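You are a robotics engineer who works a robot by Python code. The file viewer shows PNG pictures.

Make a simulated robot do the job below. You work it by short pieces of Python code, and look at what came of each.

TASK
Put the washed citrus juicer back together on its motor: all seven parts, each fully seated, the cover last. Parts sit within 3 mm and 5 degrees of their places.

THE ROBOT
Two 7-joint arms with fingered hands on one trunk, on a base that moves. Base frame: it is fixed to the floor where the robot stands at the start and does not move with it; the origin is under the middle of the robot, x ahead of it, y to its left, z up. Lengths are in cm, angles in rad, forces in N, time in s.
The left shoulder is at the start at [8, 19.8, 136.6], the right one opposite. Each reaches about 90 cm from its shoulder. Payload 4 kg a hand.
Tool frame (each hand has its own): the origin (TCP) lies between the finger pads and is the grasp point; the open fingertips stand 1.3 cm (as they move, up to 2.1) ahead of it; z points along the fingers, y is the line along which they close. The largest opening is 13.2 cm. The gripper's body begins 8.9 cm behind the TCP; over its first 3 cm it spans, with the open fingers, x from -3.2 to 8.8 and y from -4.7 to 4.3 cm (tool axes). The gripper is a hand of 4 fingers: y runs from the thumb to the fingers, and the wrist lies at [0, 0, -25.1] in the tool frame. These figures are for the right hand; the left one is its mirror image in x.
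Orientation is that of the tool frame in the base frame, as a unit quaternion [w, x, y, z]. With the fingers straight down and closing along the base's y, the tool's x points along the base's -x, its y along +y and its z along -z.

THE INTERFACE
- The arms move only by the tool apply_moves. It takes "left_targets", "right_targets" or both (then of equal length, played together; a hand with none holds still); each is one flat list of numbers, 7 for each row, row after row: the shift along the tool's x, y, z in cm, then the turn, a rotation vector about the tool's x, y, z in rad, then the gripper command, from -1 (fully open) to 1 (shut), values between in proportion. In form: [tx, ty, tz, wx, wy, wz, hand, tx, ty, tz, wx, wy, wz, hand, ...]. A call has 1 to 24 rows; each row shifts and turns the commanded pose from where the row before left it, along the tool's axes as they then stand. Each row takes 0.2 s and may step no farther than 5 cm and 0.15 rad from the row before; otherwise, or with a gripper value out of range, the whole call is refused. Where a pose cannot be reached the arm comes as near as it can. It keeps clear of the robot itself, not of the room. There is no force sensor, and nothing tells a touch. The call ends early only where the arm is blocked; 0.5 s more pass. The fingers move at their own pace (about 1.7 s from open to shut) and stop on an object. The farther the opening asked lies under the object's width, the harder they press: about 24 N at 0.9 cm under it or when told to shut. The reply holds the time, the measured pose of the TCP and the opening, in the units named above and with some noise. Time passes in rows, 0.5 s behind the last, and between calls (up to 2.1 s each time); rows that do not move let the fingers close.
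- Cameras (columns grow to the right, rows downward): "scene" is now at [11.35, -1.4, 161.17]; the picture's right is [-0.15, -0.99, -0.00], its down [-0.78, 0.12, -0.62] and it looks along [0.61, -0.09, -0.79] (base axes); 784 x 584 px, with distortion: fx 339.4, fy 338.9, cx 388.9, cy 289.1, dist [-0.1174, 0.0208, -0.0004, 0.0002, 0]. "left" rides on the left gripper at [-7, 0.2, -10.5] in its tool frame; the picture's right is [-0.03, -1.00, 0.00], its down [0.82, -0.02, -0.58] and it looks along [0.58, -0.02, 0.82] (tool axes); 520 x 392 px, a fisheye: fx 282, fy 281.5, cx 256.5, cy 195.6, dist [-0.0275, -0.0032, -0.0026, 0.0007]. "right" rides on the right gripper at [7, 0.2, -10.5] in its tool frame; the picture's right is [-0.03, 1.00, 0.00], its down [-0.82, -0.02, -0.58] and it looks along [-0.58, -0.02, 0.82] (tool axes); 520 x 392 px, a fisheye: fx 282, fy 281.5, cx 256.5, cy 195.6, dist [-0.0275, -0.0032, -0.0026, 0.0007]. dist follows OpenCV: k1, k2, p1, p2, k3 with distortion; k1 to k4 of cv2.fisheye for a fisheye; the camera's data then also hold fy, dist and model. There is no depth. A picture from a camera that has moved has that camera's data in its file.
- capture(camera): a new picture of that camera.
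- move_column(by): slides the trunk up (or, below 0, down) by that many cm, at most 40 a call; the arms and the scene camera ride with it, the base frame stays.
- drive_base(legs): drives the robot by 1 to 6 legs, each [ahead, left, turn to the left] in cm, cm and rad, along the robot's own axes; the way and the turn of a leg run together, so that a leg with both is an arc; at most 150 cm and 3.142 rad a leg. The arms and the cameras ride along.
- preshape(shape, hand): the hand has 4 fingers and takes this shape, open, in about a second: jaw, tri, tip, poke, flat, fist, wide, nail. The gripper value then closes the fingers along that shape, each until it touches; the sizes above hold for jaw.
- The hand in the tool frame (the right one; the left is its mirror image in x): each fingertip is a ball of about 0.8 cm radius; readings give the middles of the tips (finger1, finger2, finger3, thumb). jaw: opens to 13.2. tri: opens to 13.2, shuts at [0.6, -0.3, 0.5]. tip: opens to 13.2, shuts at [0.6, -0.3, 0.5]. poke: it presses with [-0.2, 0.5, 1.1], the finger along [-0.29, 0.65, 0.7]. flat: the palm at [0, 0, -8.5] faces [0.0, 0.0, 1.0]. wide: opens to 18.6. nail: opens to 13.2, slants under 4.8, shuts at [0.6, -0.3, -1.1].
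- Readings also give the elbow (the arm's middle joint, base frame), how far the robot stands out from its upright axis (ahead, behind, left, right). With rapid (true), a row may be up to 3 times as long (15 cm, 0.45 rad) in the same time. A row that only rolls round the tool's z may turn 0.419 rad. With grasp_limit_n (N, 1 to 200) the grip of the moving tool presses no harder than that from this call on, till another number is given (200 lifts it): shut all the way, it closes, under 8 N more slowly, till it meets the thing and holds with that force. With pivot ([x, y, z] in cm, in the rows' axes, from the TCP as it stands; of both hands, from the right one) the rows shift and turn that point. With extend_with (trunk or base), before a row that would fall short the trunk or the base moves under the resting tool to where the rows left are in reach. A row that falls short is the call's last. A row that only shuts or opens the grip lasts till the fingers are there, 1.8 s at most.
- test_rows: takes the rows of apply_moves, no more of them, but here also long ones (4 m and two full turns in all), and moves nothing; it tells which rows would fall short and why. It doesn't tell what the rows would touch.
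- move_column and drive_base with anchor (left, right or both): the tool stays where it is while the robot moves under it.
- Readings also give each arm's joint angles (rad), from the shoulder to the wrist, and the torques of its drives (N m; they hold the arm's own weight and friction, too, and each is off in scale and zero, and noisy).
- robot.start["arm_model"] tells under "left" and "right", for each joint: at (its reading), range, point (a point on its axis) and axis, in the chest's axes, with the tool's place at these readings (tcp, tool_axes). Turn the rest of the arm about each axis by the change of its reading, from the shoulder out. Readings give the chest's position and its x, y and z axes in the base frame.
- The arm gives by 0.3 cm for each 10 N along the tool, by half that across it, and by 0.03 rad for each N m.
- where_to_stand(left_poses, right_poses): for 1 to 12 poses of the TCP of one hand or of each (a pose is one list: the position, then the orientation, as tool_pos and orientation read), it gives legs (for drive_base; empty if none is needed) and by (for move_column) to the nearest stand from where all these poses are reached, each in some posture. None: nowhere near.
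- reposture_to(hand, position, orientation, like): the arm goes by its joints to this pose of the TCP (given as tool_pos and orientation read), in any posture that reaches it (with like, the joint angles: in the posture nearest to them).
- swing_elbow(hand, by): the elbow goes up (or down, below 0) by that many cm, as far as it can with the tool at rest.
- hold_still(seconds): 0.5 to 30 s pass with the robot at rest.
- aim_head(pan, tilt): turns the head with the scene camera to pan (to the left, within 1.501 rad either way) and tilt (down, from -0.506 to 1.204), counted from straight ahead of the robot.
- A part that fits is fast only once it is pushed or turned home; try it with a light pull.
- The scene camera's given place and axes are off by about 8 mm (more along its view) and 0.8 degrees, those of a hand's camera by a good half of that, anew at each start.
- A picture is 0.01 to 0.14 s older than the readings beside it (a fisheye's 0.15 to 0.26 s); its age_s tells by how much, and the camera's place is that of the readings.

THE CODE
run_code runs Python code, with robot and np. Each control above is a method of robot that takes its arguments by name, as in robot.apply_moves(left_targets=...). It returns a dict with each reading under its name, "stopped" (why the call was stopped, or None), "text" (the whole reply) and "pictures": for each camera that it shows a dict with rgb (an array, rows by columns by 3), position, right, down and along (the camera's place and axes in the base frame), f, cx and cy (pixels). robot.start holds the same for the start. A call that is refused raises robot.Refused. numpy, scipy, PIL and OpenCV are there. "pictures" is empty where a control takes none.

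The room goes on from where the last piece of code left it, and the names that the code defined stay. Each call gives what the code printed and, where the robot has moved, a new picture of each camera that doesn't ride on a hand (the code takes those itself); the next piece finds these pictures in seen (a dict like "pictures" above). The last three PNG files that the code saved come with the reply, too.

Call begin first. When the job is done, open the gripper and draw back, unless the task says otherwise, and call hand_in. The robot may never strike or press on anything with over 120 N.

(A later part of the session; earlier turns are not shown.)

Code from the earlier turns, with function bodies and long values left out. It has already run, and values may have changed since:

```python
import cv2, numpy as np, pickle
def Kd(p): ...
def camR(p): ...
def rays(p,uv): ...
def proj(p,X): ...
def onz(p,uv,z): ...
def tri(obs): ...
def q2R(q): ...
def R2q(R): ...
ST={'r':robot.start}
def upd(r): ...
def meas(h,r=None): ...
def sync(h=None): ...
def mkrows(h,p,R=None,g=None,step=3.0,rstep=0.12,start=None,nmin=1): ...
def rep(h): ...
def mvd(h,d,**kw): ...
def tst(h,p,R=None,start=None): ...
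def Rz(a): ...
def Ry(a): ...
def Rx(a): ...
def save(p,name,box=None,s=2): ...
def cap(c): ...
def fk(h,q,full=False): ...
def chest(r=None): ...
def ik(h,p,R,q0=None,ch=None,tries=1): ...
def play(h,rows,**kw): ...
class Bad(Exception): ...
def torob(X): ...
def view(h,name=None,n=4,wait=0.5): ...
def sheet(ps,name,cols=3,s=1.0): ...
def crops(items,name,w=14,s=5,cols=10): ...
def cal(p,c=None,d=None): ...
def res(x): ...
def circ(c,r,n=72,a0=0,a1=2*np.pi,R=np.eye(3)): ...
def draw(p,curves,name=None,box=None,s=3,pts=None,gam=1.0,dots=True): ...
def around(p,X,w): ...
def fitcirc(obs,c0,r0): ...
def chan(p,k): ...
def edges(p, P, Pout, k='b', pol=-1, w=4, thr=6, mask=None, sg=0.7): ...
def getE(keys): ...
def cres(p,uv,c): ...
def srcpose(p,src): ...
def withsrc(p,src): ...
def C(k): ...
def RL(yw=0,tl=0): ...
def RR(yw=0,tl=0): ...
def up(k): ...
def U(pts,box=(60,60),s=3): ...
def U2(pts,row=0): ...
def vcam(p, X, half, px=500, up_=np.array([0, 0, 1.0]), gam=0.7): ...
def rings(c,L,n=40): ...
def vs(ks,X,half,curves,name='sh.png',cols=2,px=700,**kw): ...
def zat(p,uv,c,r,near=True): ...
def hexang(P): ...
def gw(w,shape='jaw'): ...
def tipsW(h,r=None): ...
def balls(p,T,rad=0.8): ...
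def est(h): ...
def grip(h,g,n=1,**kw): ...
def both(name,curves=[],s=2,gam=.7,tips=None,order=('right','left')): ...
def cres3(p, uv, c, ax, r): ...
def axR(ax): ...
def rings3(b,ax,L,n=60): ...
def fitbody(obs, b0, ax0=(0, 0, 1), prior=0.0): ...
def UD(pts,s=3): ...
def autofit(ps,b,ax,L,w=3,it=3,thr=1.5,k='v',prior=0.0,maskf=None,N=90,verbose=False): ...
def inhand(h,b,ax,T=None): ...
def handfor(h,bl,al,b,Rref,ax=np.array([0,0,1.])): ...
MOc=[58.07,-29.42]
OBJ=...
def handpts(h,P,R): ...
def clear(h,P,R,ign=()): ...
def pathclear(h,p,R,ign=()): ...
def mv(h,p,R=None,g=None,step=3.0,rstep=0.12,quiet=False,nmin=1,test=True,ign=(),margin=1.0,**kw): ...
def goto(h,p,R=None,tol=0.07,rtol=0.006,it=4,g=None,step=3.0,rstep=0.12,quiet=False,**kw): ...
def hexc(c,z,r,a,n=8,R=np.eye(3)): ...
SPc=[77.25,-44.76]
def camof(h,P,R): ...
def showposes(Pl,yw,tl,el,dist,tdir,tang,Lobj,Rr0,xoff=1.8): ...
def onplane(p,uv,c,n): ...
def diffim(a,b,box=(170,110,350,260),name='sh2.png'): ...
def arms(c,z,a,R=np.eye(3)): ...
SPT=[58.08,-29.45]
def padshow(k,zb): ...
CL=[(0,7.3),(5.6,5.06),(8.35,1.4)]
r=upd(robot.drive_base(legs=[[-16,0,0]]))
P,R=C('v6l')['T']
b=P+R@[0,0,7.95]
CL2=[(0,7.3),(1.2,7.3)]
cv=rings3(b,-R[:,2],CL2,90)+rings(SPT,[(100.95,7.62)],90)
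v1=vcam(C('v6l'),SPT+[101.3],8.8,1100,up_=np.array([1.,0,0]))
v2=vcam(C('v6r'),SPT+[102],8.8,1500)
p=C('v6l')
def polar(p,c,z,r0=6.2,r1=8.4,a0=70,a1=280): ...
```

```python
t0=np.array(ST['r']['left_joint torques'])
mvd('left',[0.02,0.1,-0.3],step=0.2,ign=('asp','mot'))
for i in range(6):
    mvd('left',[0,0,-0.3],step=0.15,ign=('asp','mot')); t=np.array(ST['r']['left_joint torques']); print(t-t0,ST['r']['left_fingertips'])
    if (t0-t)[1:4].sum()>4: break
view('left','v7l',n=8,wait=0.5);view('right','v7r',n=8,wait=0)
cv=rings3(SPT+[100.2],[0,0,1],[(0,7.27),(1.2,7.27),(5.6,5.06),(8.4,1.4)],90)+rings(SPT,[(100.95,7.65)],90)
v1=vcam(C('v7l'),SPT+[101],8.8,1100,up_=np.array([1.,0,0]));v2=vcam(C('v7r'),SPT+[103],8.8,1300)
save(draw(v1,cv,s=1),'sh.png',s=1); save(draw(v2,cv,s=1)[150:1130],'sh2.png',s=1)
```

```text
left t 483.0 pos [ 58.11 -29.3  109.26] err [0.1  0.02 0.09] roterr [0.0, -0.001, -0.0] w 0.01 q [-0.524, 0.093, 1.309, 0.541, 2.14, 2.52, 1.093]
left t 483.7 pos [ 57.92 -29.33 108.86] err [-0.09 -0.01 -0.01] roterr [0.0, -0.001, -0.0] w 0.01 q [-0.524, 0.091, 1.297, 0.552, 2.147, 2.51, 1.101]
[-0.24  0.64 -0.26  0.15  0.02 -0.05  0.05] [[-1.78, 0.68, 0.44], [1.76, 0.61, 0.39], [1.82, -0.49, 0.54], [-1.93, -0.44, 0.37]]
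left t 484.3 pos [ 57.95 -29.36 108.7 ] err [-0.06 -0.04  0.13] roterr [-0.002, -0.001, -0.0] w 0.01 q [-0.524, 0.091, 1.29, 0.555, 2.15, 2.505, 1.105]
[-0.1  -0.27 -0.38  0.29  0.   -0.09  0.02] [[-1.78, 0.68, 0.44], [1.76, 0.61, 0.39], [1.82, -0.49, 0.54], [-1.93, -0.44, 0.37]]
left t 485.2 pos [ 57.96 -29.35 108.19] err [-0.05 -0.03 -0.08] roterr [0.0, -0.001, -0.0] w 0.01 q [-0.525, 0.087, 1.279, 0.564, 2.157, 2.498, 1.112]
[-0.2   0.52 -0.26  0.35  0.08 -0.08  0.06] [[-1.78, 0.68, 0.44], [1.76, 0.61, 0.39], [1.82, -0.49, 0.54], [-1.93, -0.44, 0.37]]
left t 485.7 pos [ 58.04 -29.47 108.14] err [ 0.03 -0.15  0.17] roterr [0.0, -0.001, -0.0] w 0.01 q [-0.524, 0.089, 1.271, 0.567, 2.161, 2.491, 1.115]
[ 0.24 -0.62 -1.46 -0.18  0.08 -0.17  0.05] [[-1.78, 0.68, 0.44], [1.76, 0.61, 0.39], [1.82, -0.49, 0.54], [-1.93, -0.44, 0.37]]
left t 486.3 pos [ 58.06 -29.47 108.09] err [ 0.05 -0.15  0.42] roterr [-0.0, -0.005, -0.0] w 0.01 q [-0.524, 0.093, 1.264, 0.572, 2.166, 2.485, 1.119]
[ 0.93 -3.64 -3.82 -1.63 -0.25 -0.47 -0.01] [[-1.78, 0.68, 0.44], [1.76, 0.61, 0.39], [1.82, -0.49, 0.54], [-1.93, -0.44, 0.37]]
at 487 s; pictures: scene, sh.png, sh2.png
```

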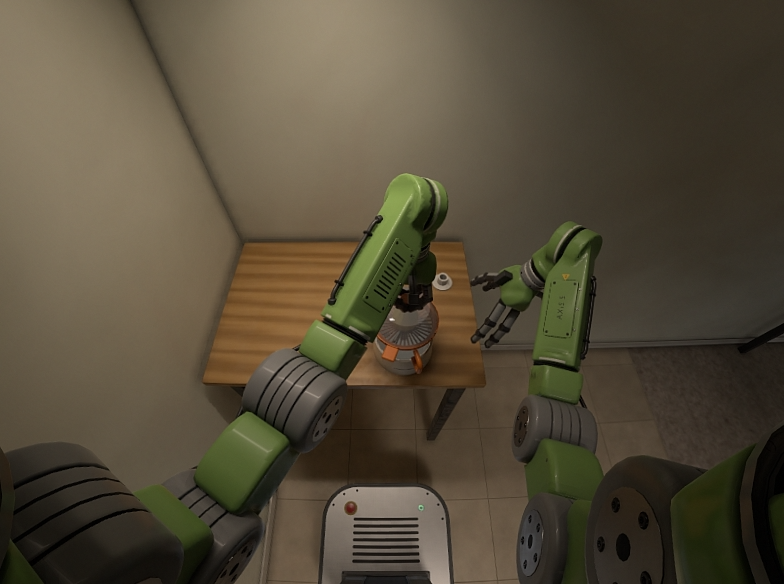

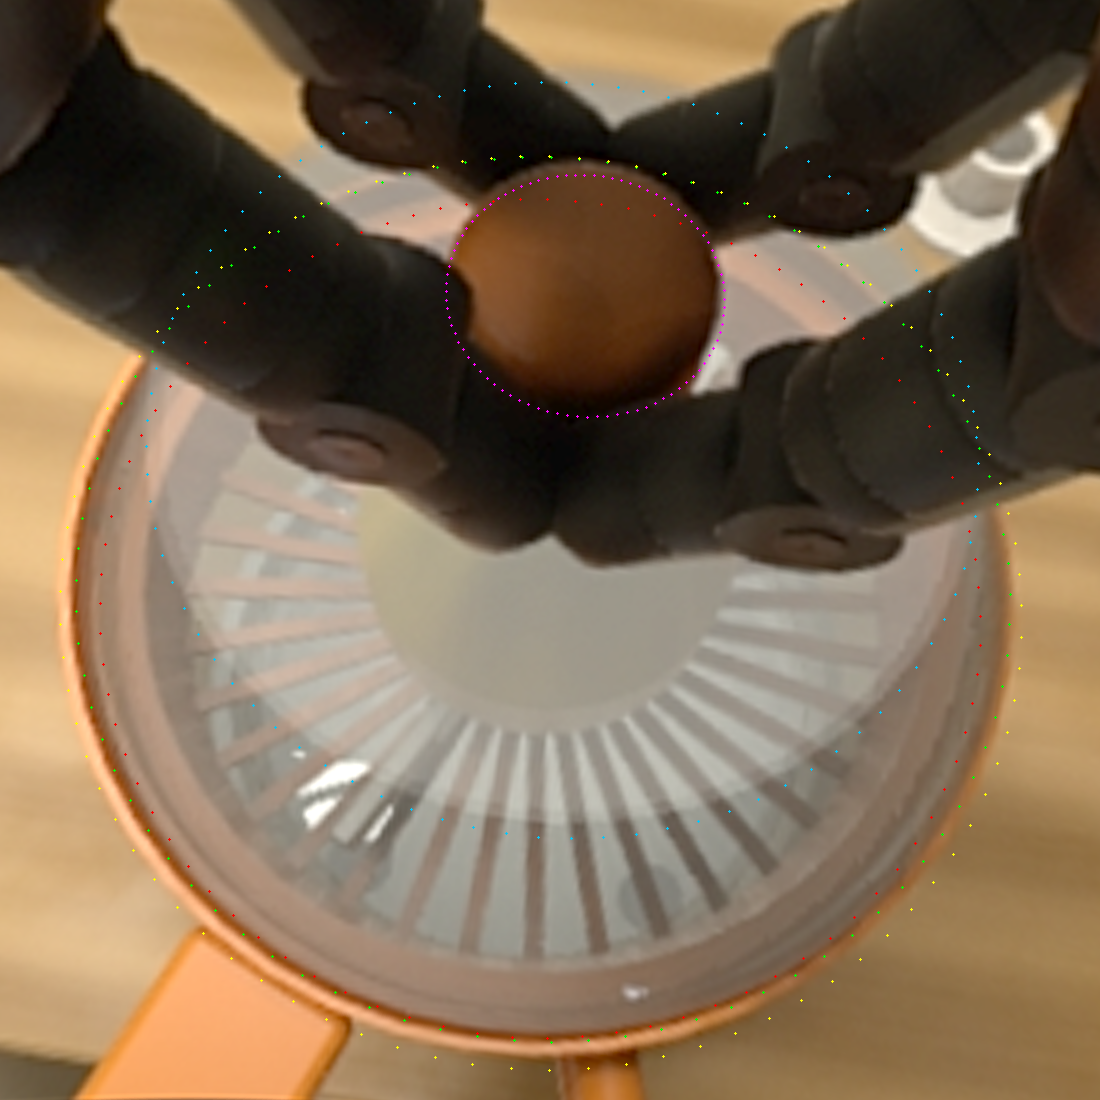

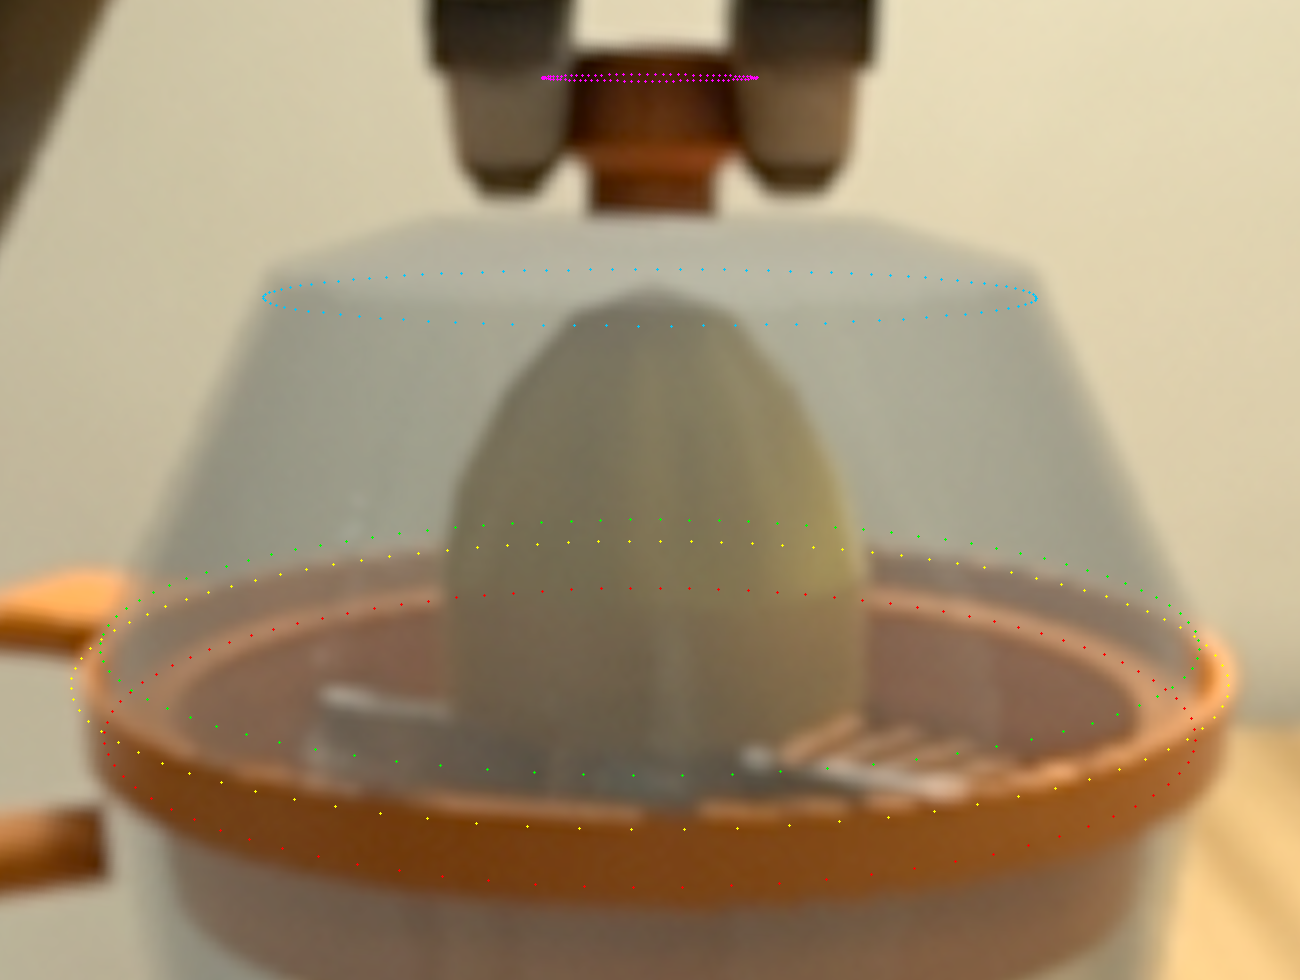

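```python
for i in range(2):
    mvd('left',[0,0,-0.25],step=0.12,ign=('asp','mot')); t=np.array(ST['r']['left_joint torques']); print(t-t0,ST['r']['left_fingertips'])
view('right','v8r',n=8,wait=0.5)
mvd('left',[0,-0.05,0.7],step=0.2,ign=('asp','mot')); print(np.array(ST['r']['left_joint torques'])-t0)
play('left',[[0,0,0,0,0,0,gw(w)] for w in (0.4,1.0,1.6,2.4,3.6)]); print(ST['r']['left_gripper_width'],ST['r']['left_fingertips'])
mvd('left',[0,0,4.5],step=1,ign=('asp','mot'),grasp_limit_n=200)
OBJ['asp']=[MOc,1.5,109]; OBJ['cov']=[MOc,6.5,107]
view('left','v9l',n=8,wait=0.5);view('right','v9r',n=8,wait=0)
cv=rings3(SPT+[100.2],[0,0,1],[(5.85,5.06),(8.7,1.4)],90)+rings(SPT,[(100.95,7.65)],90)
vv=vs(['v6r','v7r','v8r','v9r'],SPT+[104.5],8.5,cv,px=750)
```

```text
left t 487.8 pos [ 58.14 -29.46 108.02] err [ 0.13 -0.14  0.6 ] roterr [-0.002, -0.005, -0.002] w 0.01 q [-0.522, 0.094, 1.258, 0.576, 2.169, 2.482, 1.122]
[-0.15 -4.3  -5.1  -3.1  -0.14 -0.38 -0.01] [[-1.78, 0.68, 0.44], [1.76, 0.61, 0.39], [1.83, -0.41, 0.33], [-1.93, -0.44, 0.37]]
left t 488.4 pos [ 58.04 -29.37 107.97] err [ 0.03 -0.05  0.8 ] roterr [-0.002, -0.007, -0.002] w 0.01 q [-0.524, 0.098, 1.251, 0.578, 2.173, 2.478, 1.126]
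[-0.06 -6.18 -6.75 -3.39  0.04 -0.64  0.05] [[-1.78, 0.68, 0.44], [1.76, 0.61, 0.39], [1.83, -0.41, 0.33], [-1.93, -0.44, 0.37]]
left t 490.0 pos [ 57.96 -29.39 107.97] err [-0.05 -0.02  0.1 ] roterr [0.002, -0.001, -0.0] w 0.01 q [-0.524, 0.084, 1.265, 0.578, 2.164, 2.487, 1.117]
[-0.04 -0.1  -0.69  0.17  0.03 -0.03  0.01]
3.54 [[-1.8, 2.55, 0.5], [1.8, 2.64, 0.48], [1.85, -2.54, 0.47], [-1.88, -2.61, 0.45]]
left t 493.8 pos [ 58.09 -29.36 112.52] err [0.08 0.01 0.15] roterr [0.0, -0.001, -0.0] w 3.55 q [-0.524, 0.127, 1.388, 0.469, 2.065, 2.611, 1.019]
at 494 s; pictures: scene, sh.png
```

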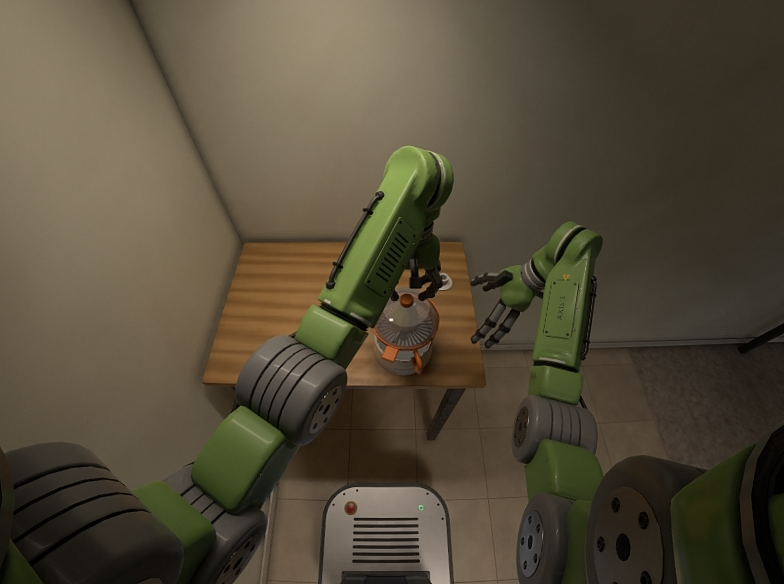

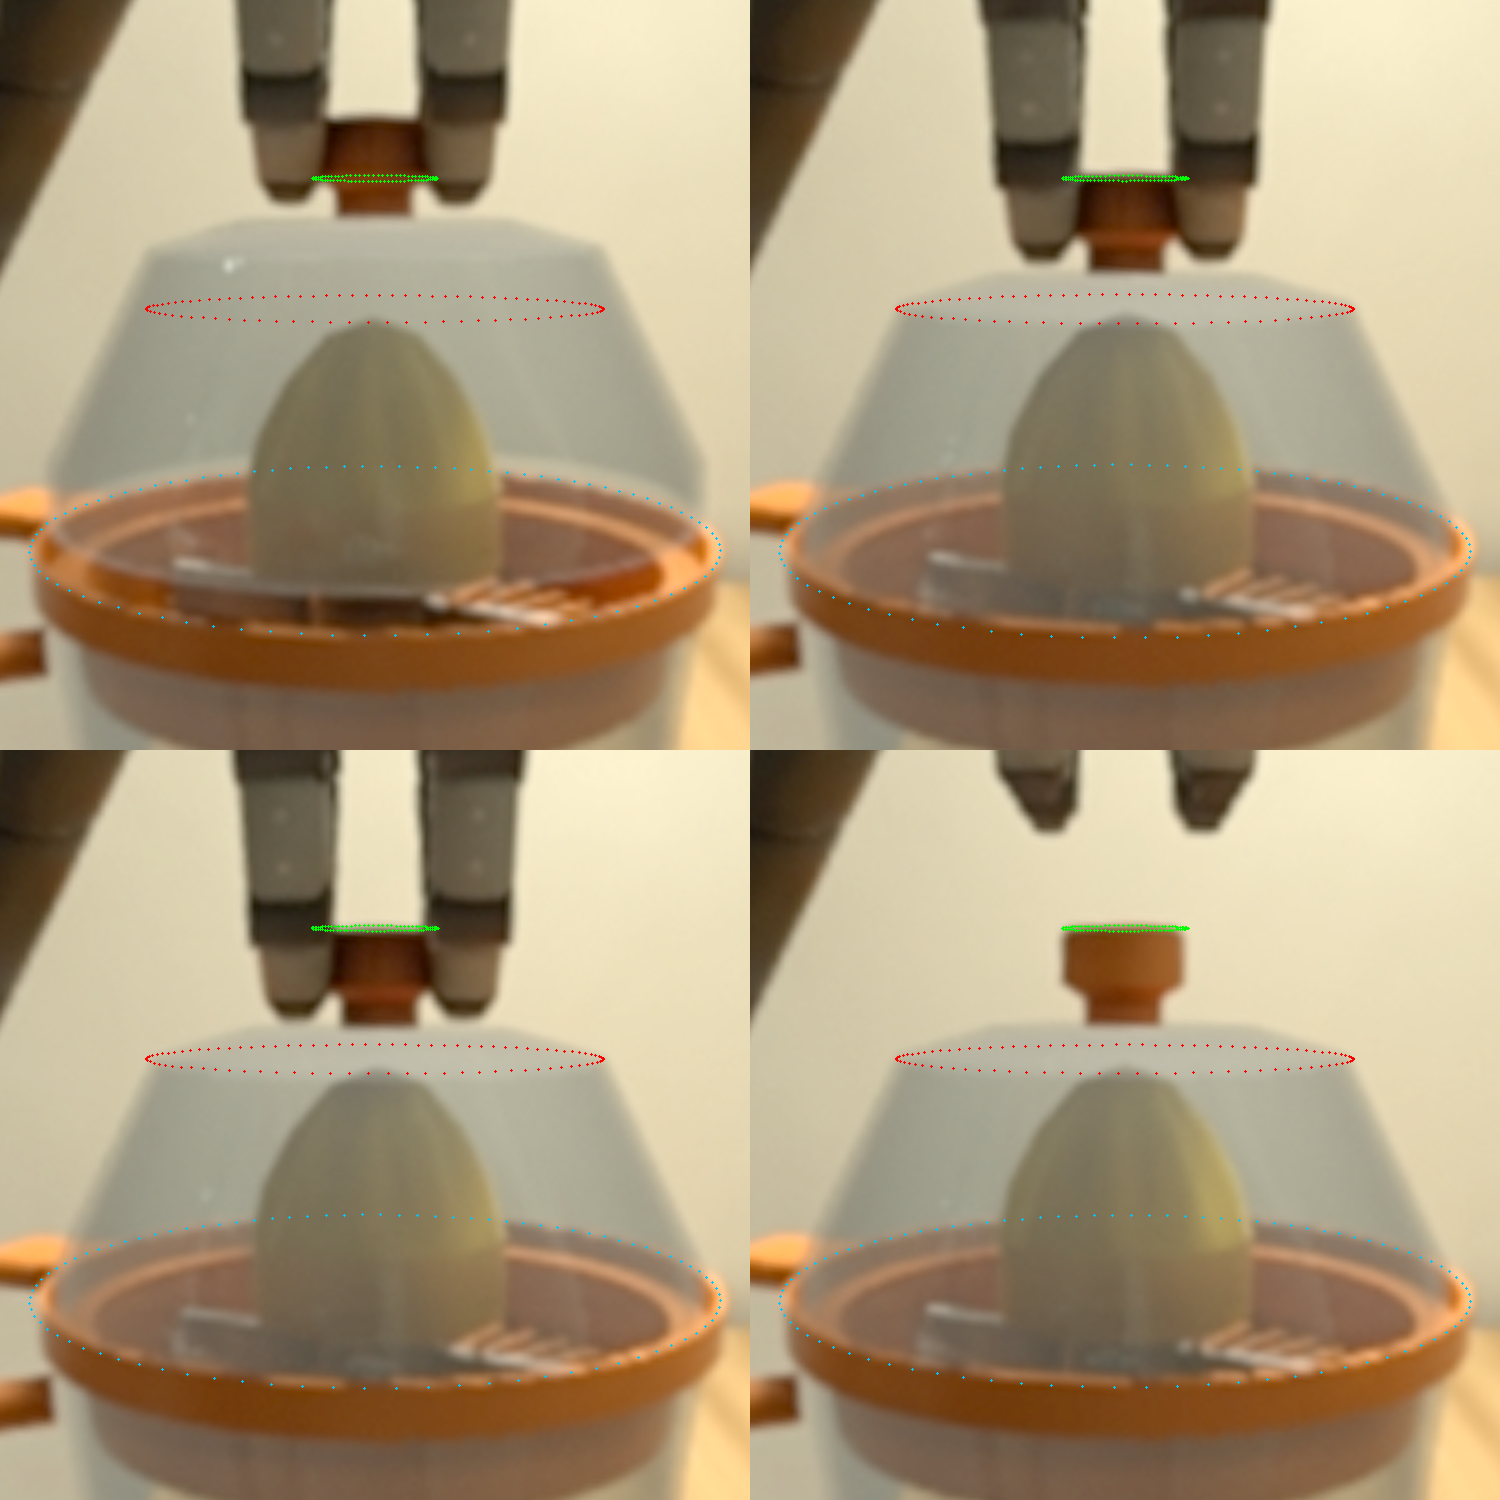

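```python
mv('left',[60,-10,112],RL(0,0),ign=('asp',),g=-1)
mv('left',[56,-11,103],RL(-0.9,0.4))
mv('left',[54,-12,101],RL(-0.9,0.45))
view('left','f0l',n=10); 
mv('right',[56,-52,103],RR(1.2,0.35)); view('right','f0r',n=10)
cv=rings(SPT,[(106.05,5.06),(108.9,1.4),(100.95,7.65),(92.7,7.12),(105.8,.1)],90)
vv=vs(['f0l','f0r'],SPT+[98],14,cv,px=780)
vv=vs(['f0l'],SPT+[99],11.5,[],px=1100,cols=1,name='sh2.png')
```

```text
left t 496.3 pos [ 59.97  -9.99 112.25] err [-0.03  0.01  0.25] roterr [-0.0, -0.0, -0.0] w 13.13 q [-0.115, -0.276, 1.674, 0.651, 1.906, 2.798, 0.45]
left t 499.2 pos [ 56.03 -11.15 103.1 ] err [ 0.03 -0.15  0.1 ] roterr [0.001, 0.004, 0.003] w 13.14 q [0.033, -0.639, 1.246, 1.421, 2.679, 2.217, -0.042]
left t 500.1 pos [ 53.92 -12.12 101.13] err [-0.08 -0.12  0.13] roterr [0.003, 0.006, 0.003] w 13.14 q [0.023, -0.724, 1.169, 1.515, 2.801, 2.059, 0.042]
right t 501.5 pos [ 56.14 -52.05 103.04] err [ 0.14 -0.05  0.04] roterr [0.004, 0.002, -0.001] w 13.09 q [0.365, -0.068, 0.949, 1.103, 2.492, 2.559, -0.871]
at 502 s; pictures: scene, sh.png, sh2.png
```

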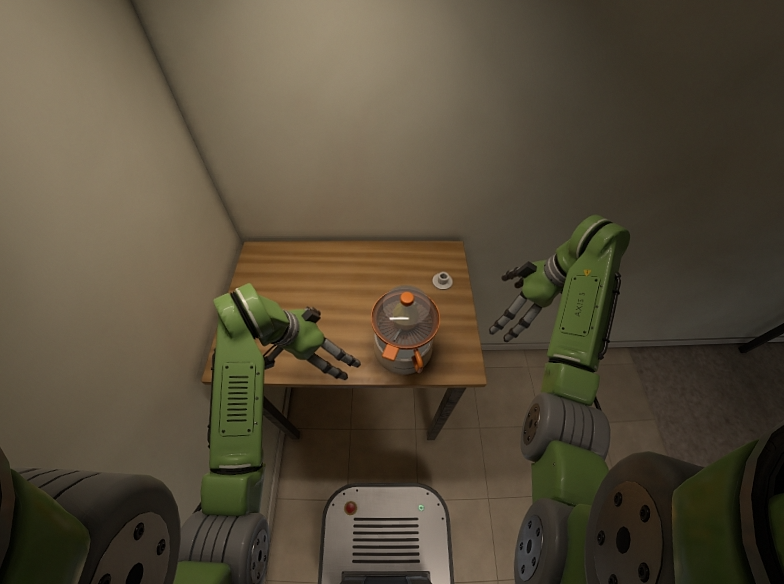

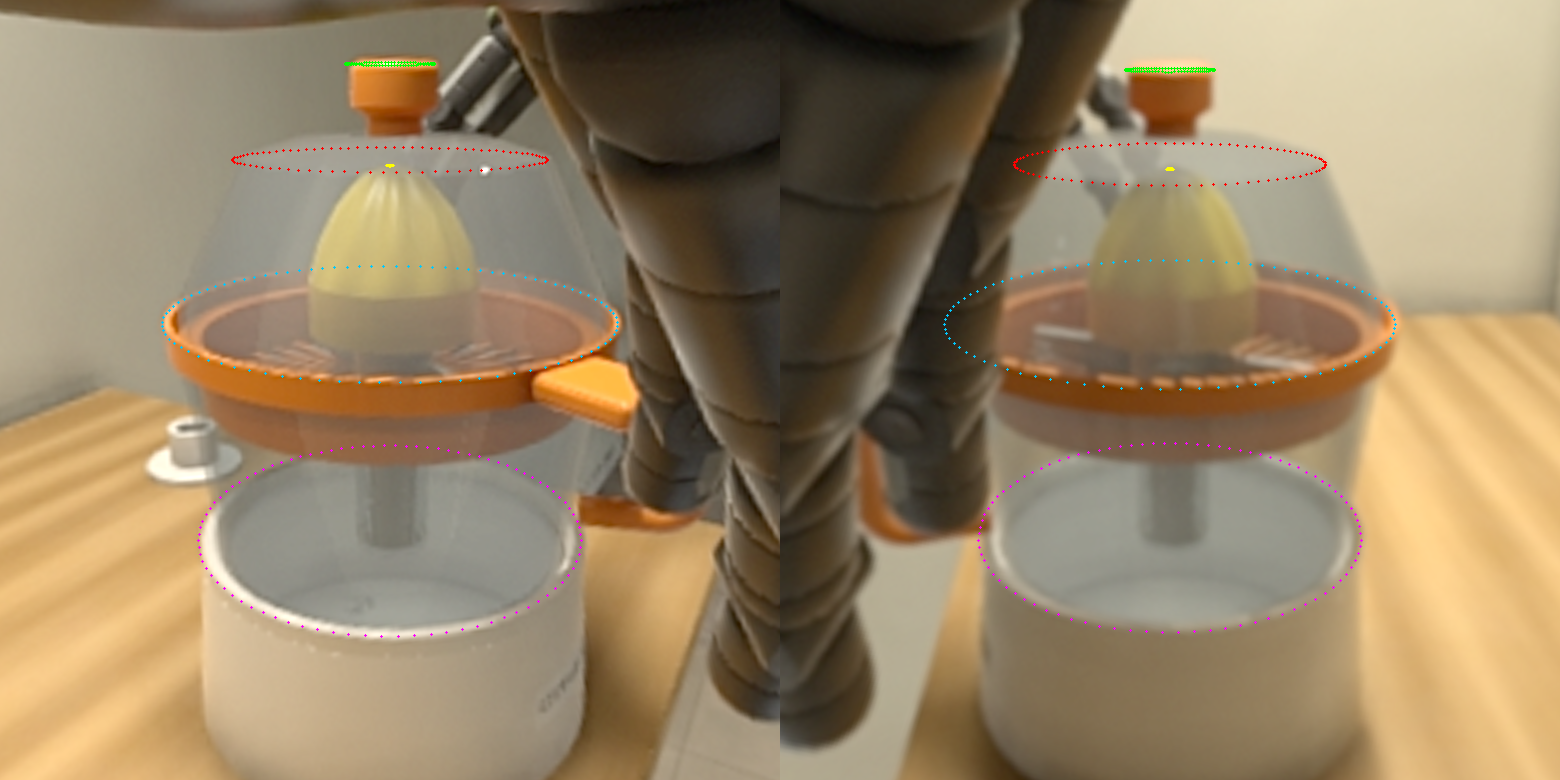

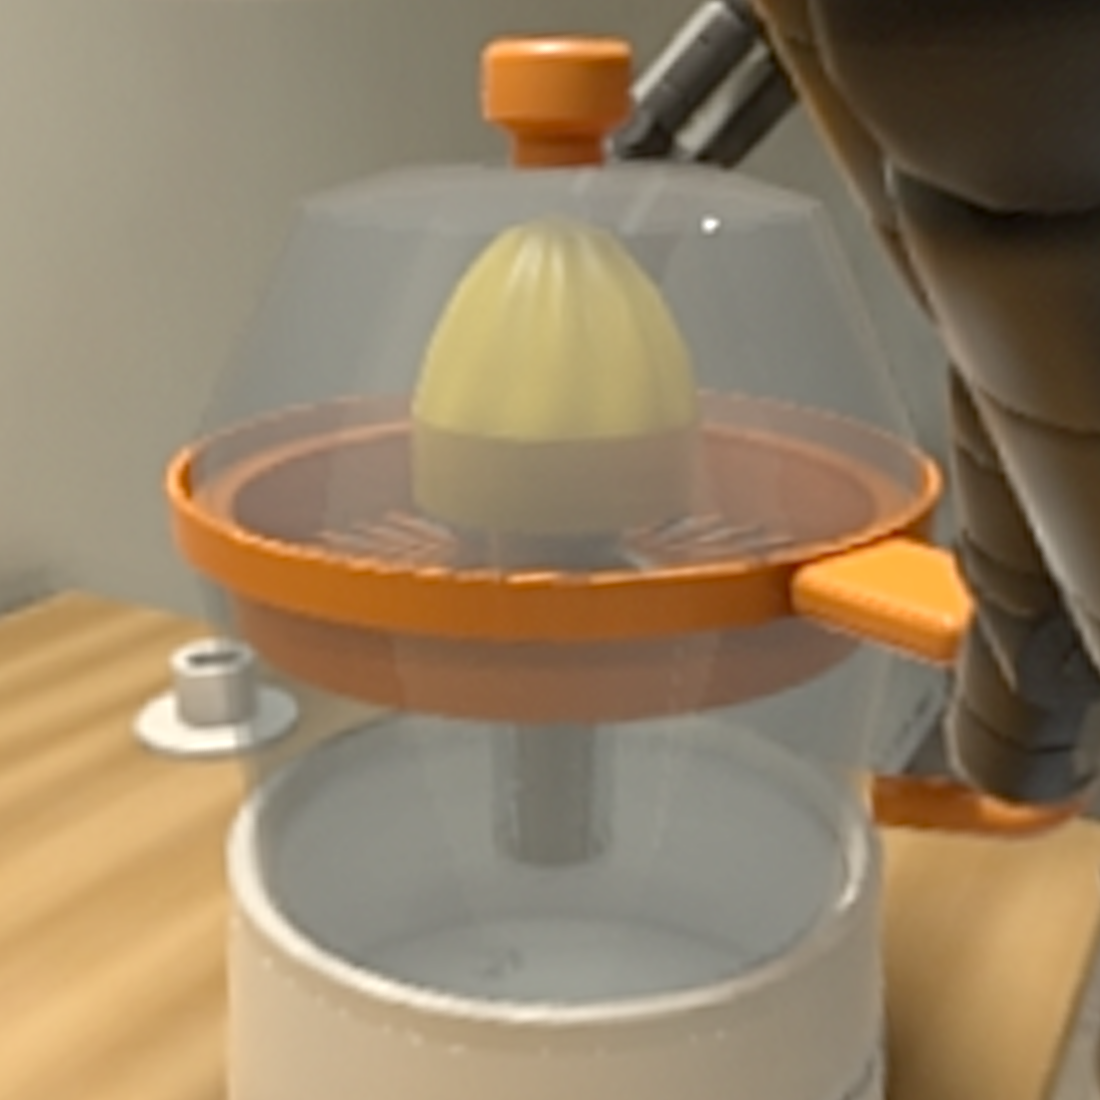

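```python
mv('left',[58,-2,104],RL(-0.6,0.25))
mv('right',[54,-58,104],RR(0.8,0.2))
r=upd(robot.drive_base(legs=[[-12,0,0]])); sync(); print(r['stopped'],r['robot x, y, heading'],r['left_gripper_width'],r['right_gripper_width'])
upd(robot.hold_still(seconds=3))
p=view('scene',n=6,wait=0); save(p,'sh.png',(230,190,510,380),5)
view('right','g0r',n=8,wait=0);view('left','g0l',n=8,wait=0)
vv=vs(['g0l','g0r'],SPT+[98],14,cv+rings(SPc,[(85.53,2.96)]),px=700,name='sh2.png')
```

```text
left t 503.3 pos [ 57.75  -2.05 104.4 ] err [-0.25 -0.05  0.4 ] roterr [-0.005, -0.0, 0.0] w 13.14 q [0.19, -0.616, 1.349, 1.293, 2.464, 2.337, -0.021]
right t 504.4 pos [ 54.15 -58.06 104.17] err [ 0.15 -0.06  0.17] roterr [-0.002, 0.003, -0.006] w 13.09 q [0.412, -0.079, 0.976, 1.148, 2.29, 2.583, -0.602]
None [-3.03, -15.41, -0.152] 13.14 13.09
at 509 s; pictures: scene, sh.png, sh2.png
```

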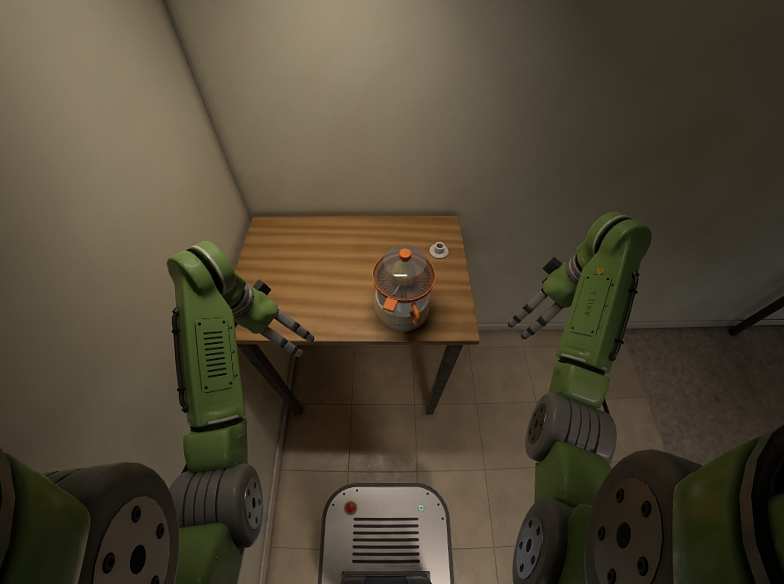

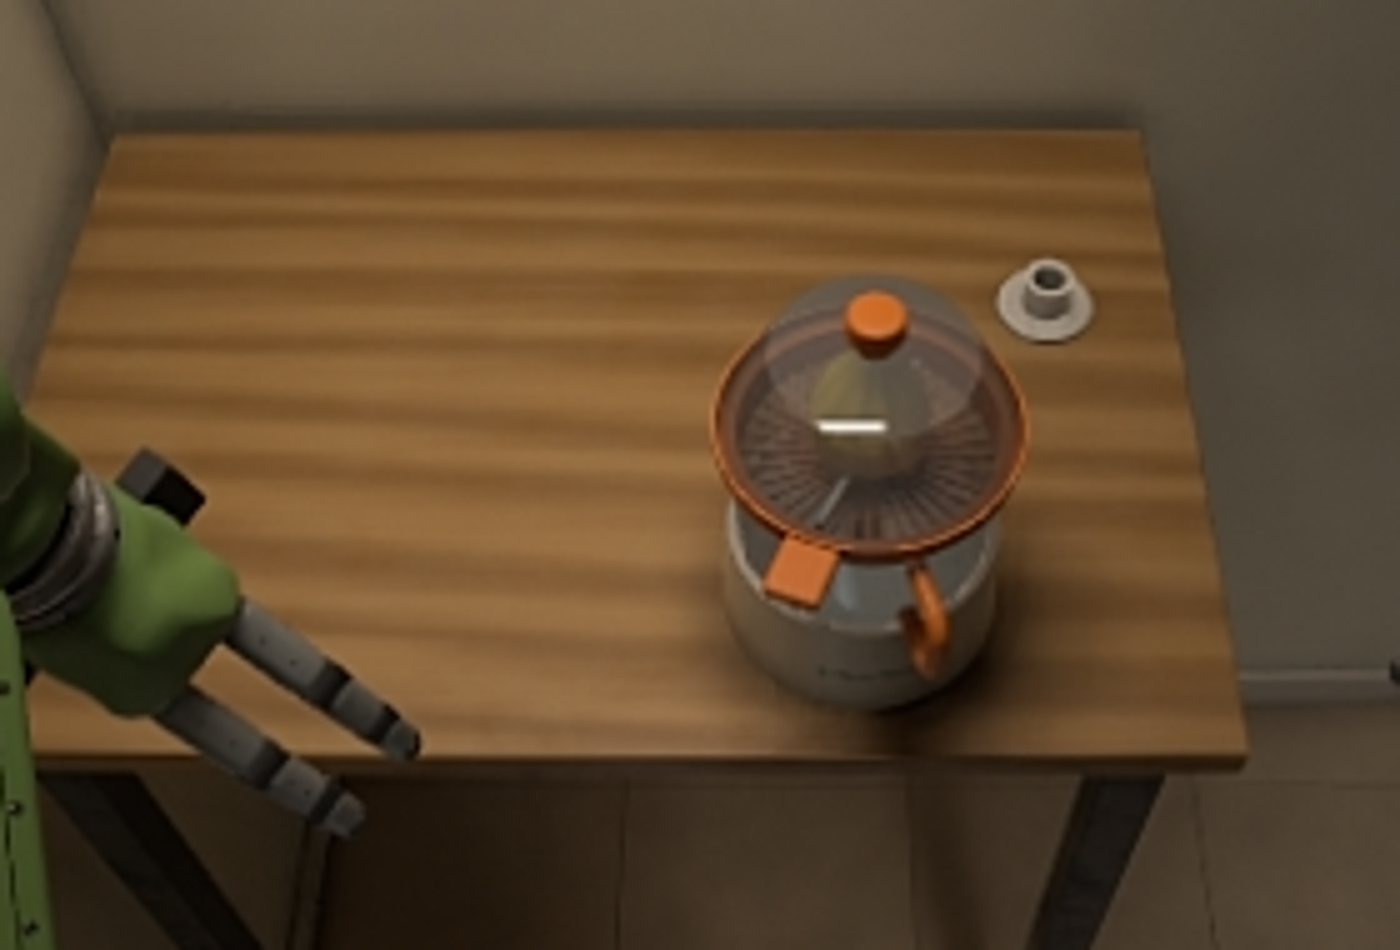

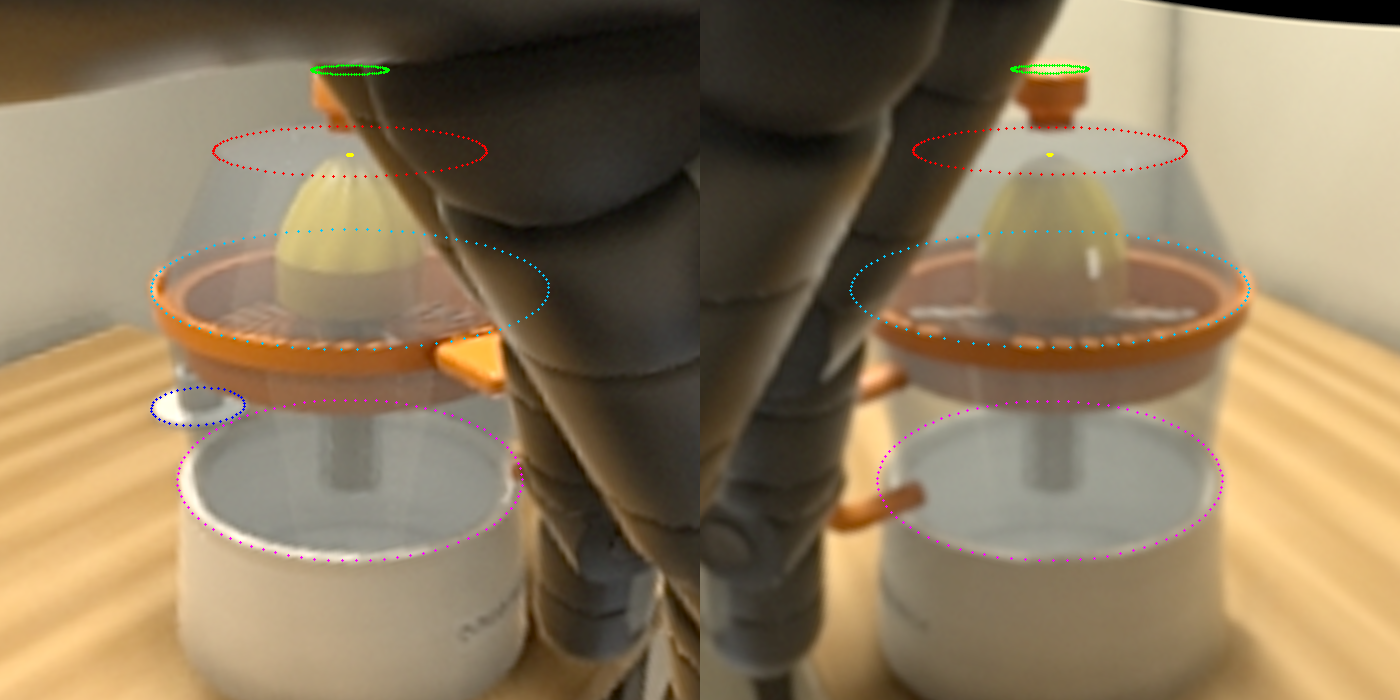

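Request:
hand_in()

```text
Handed in.
```

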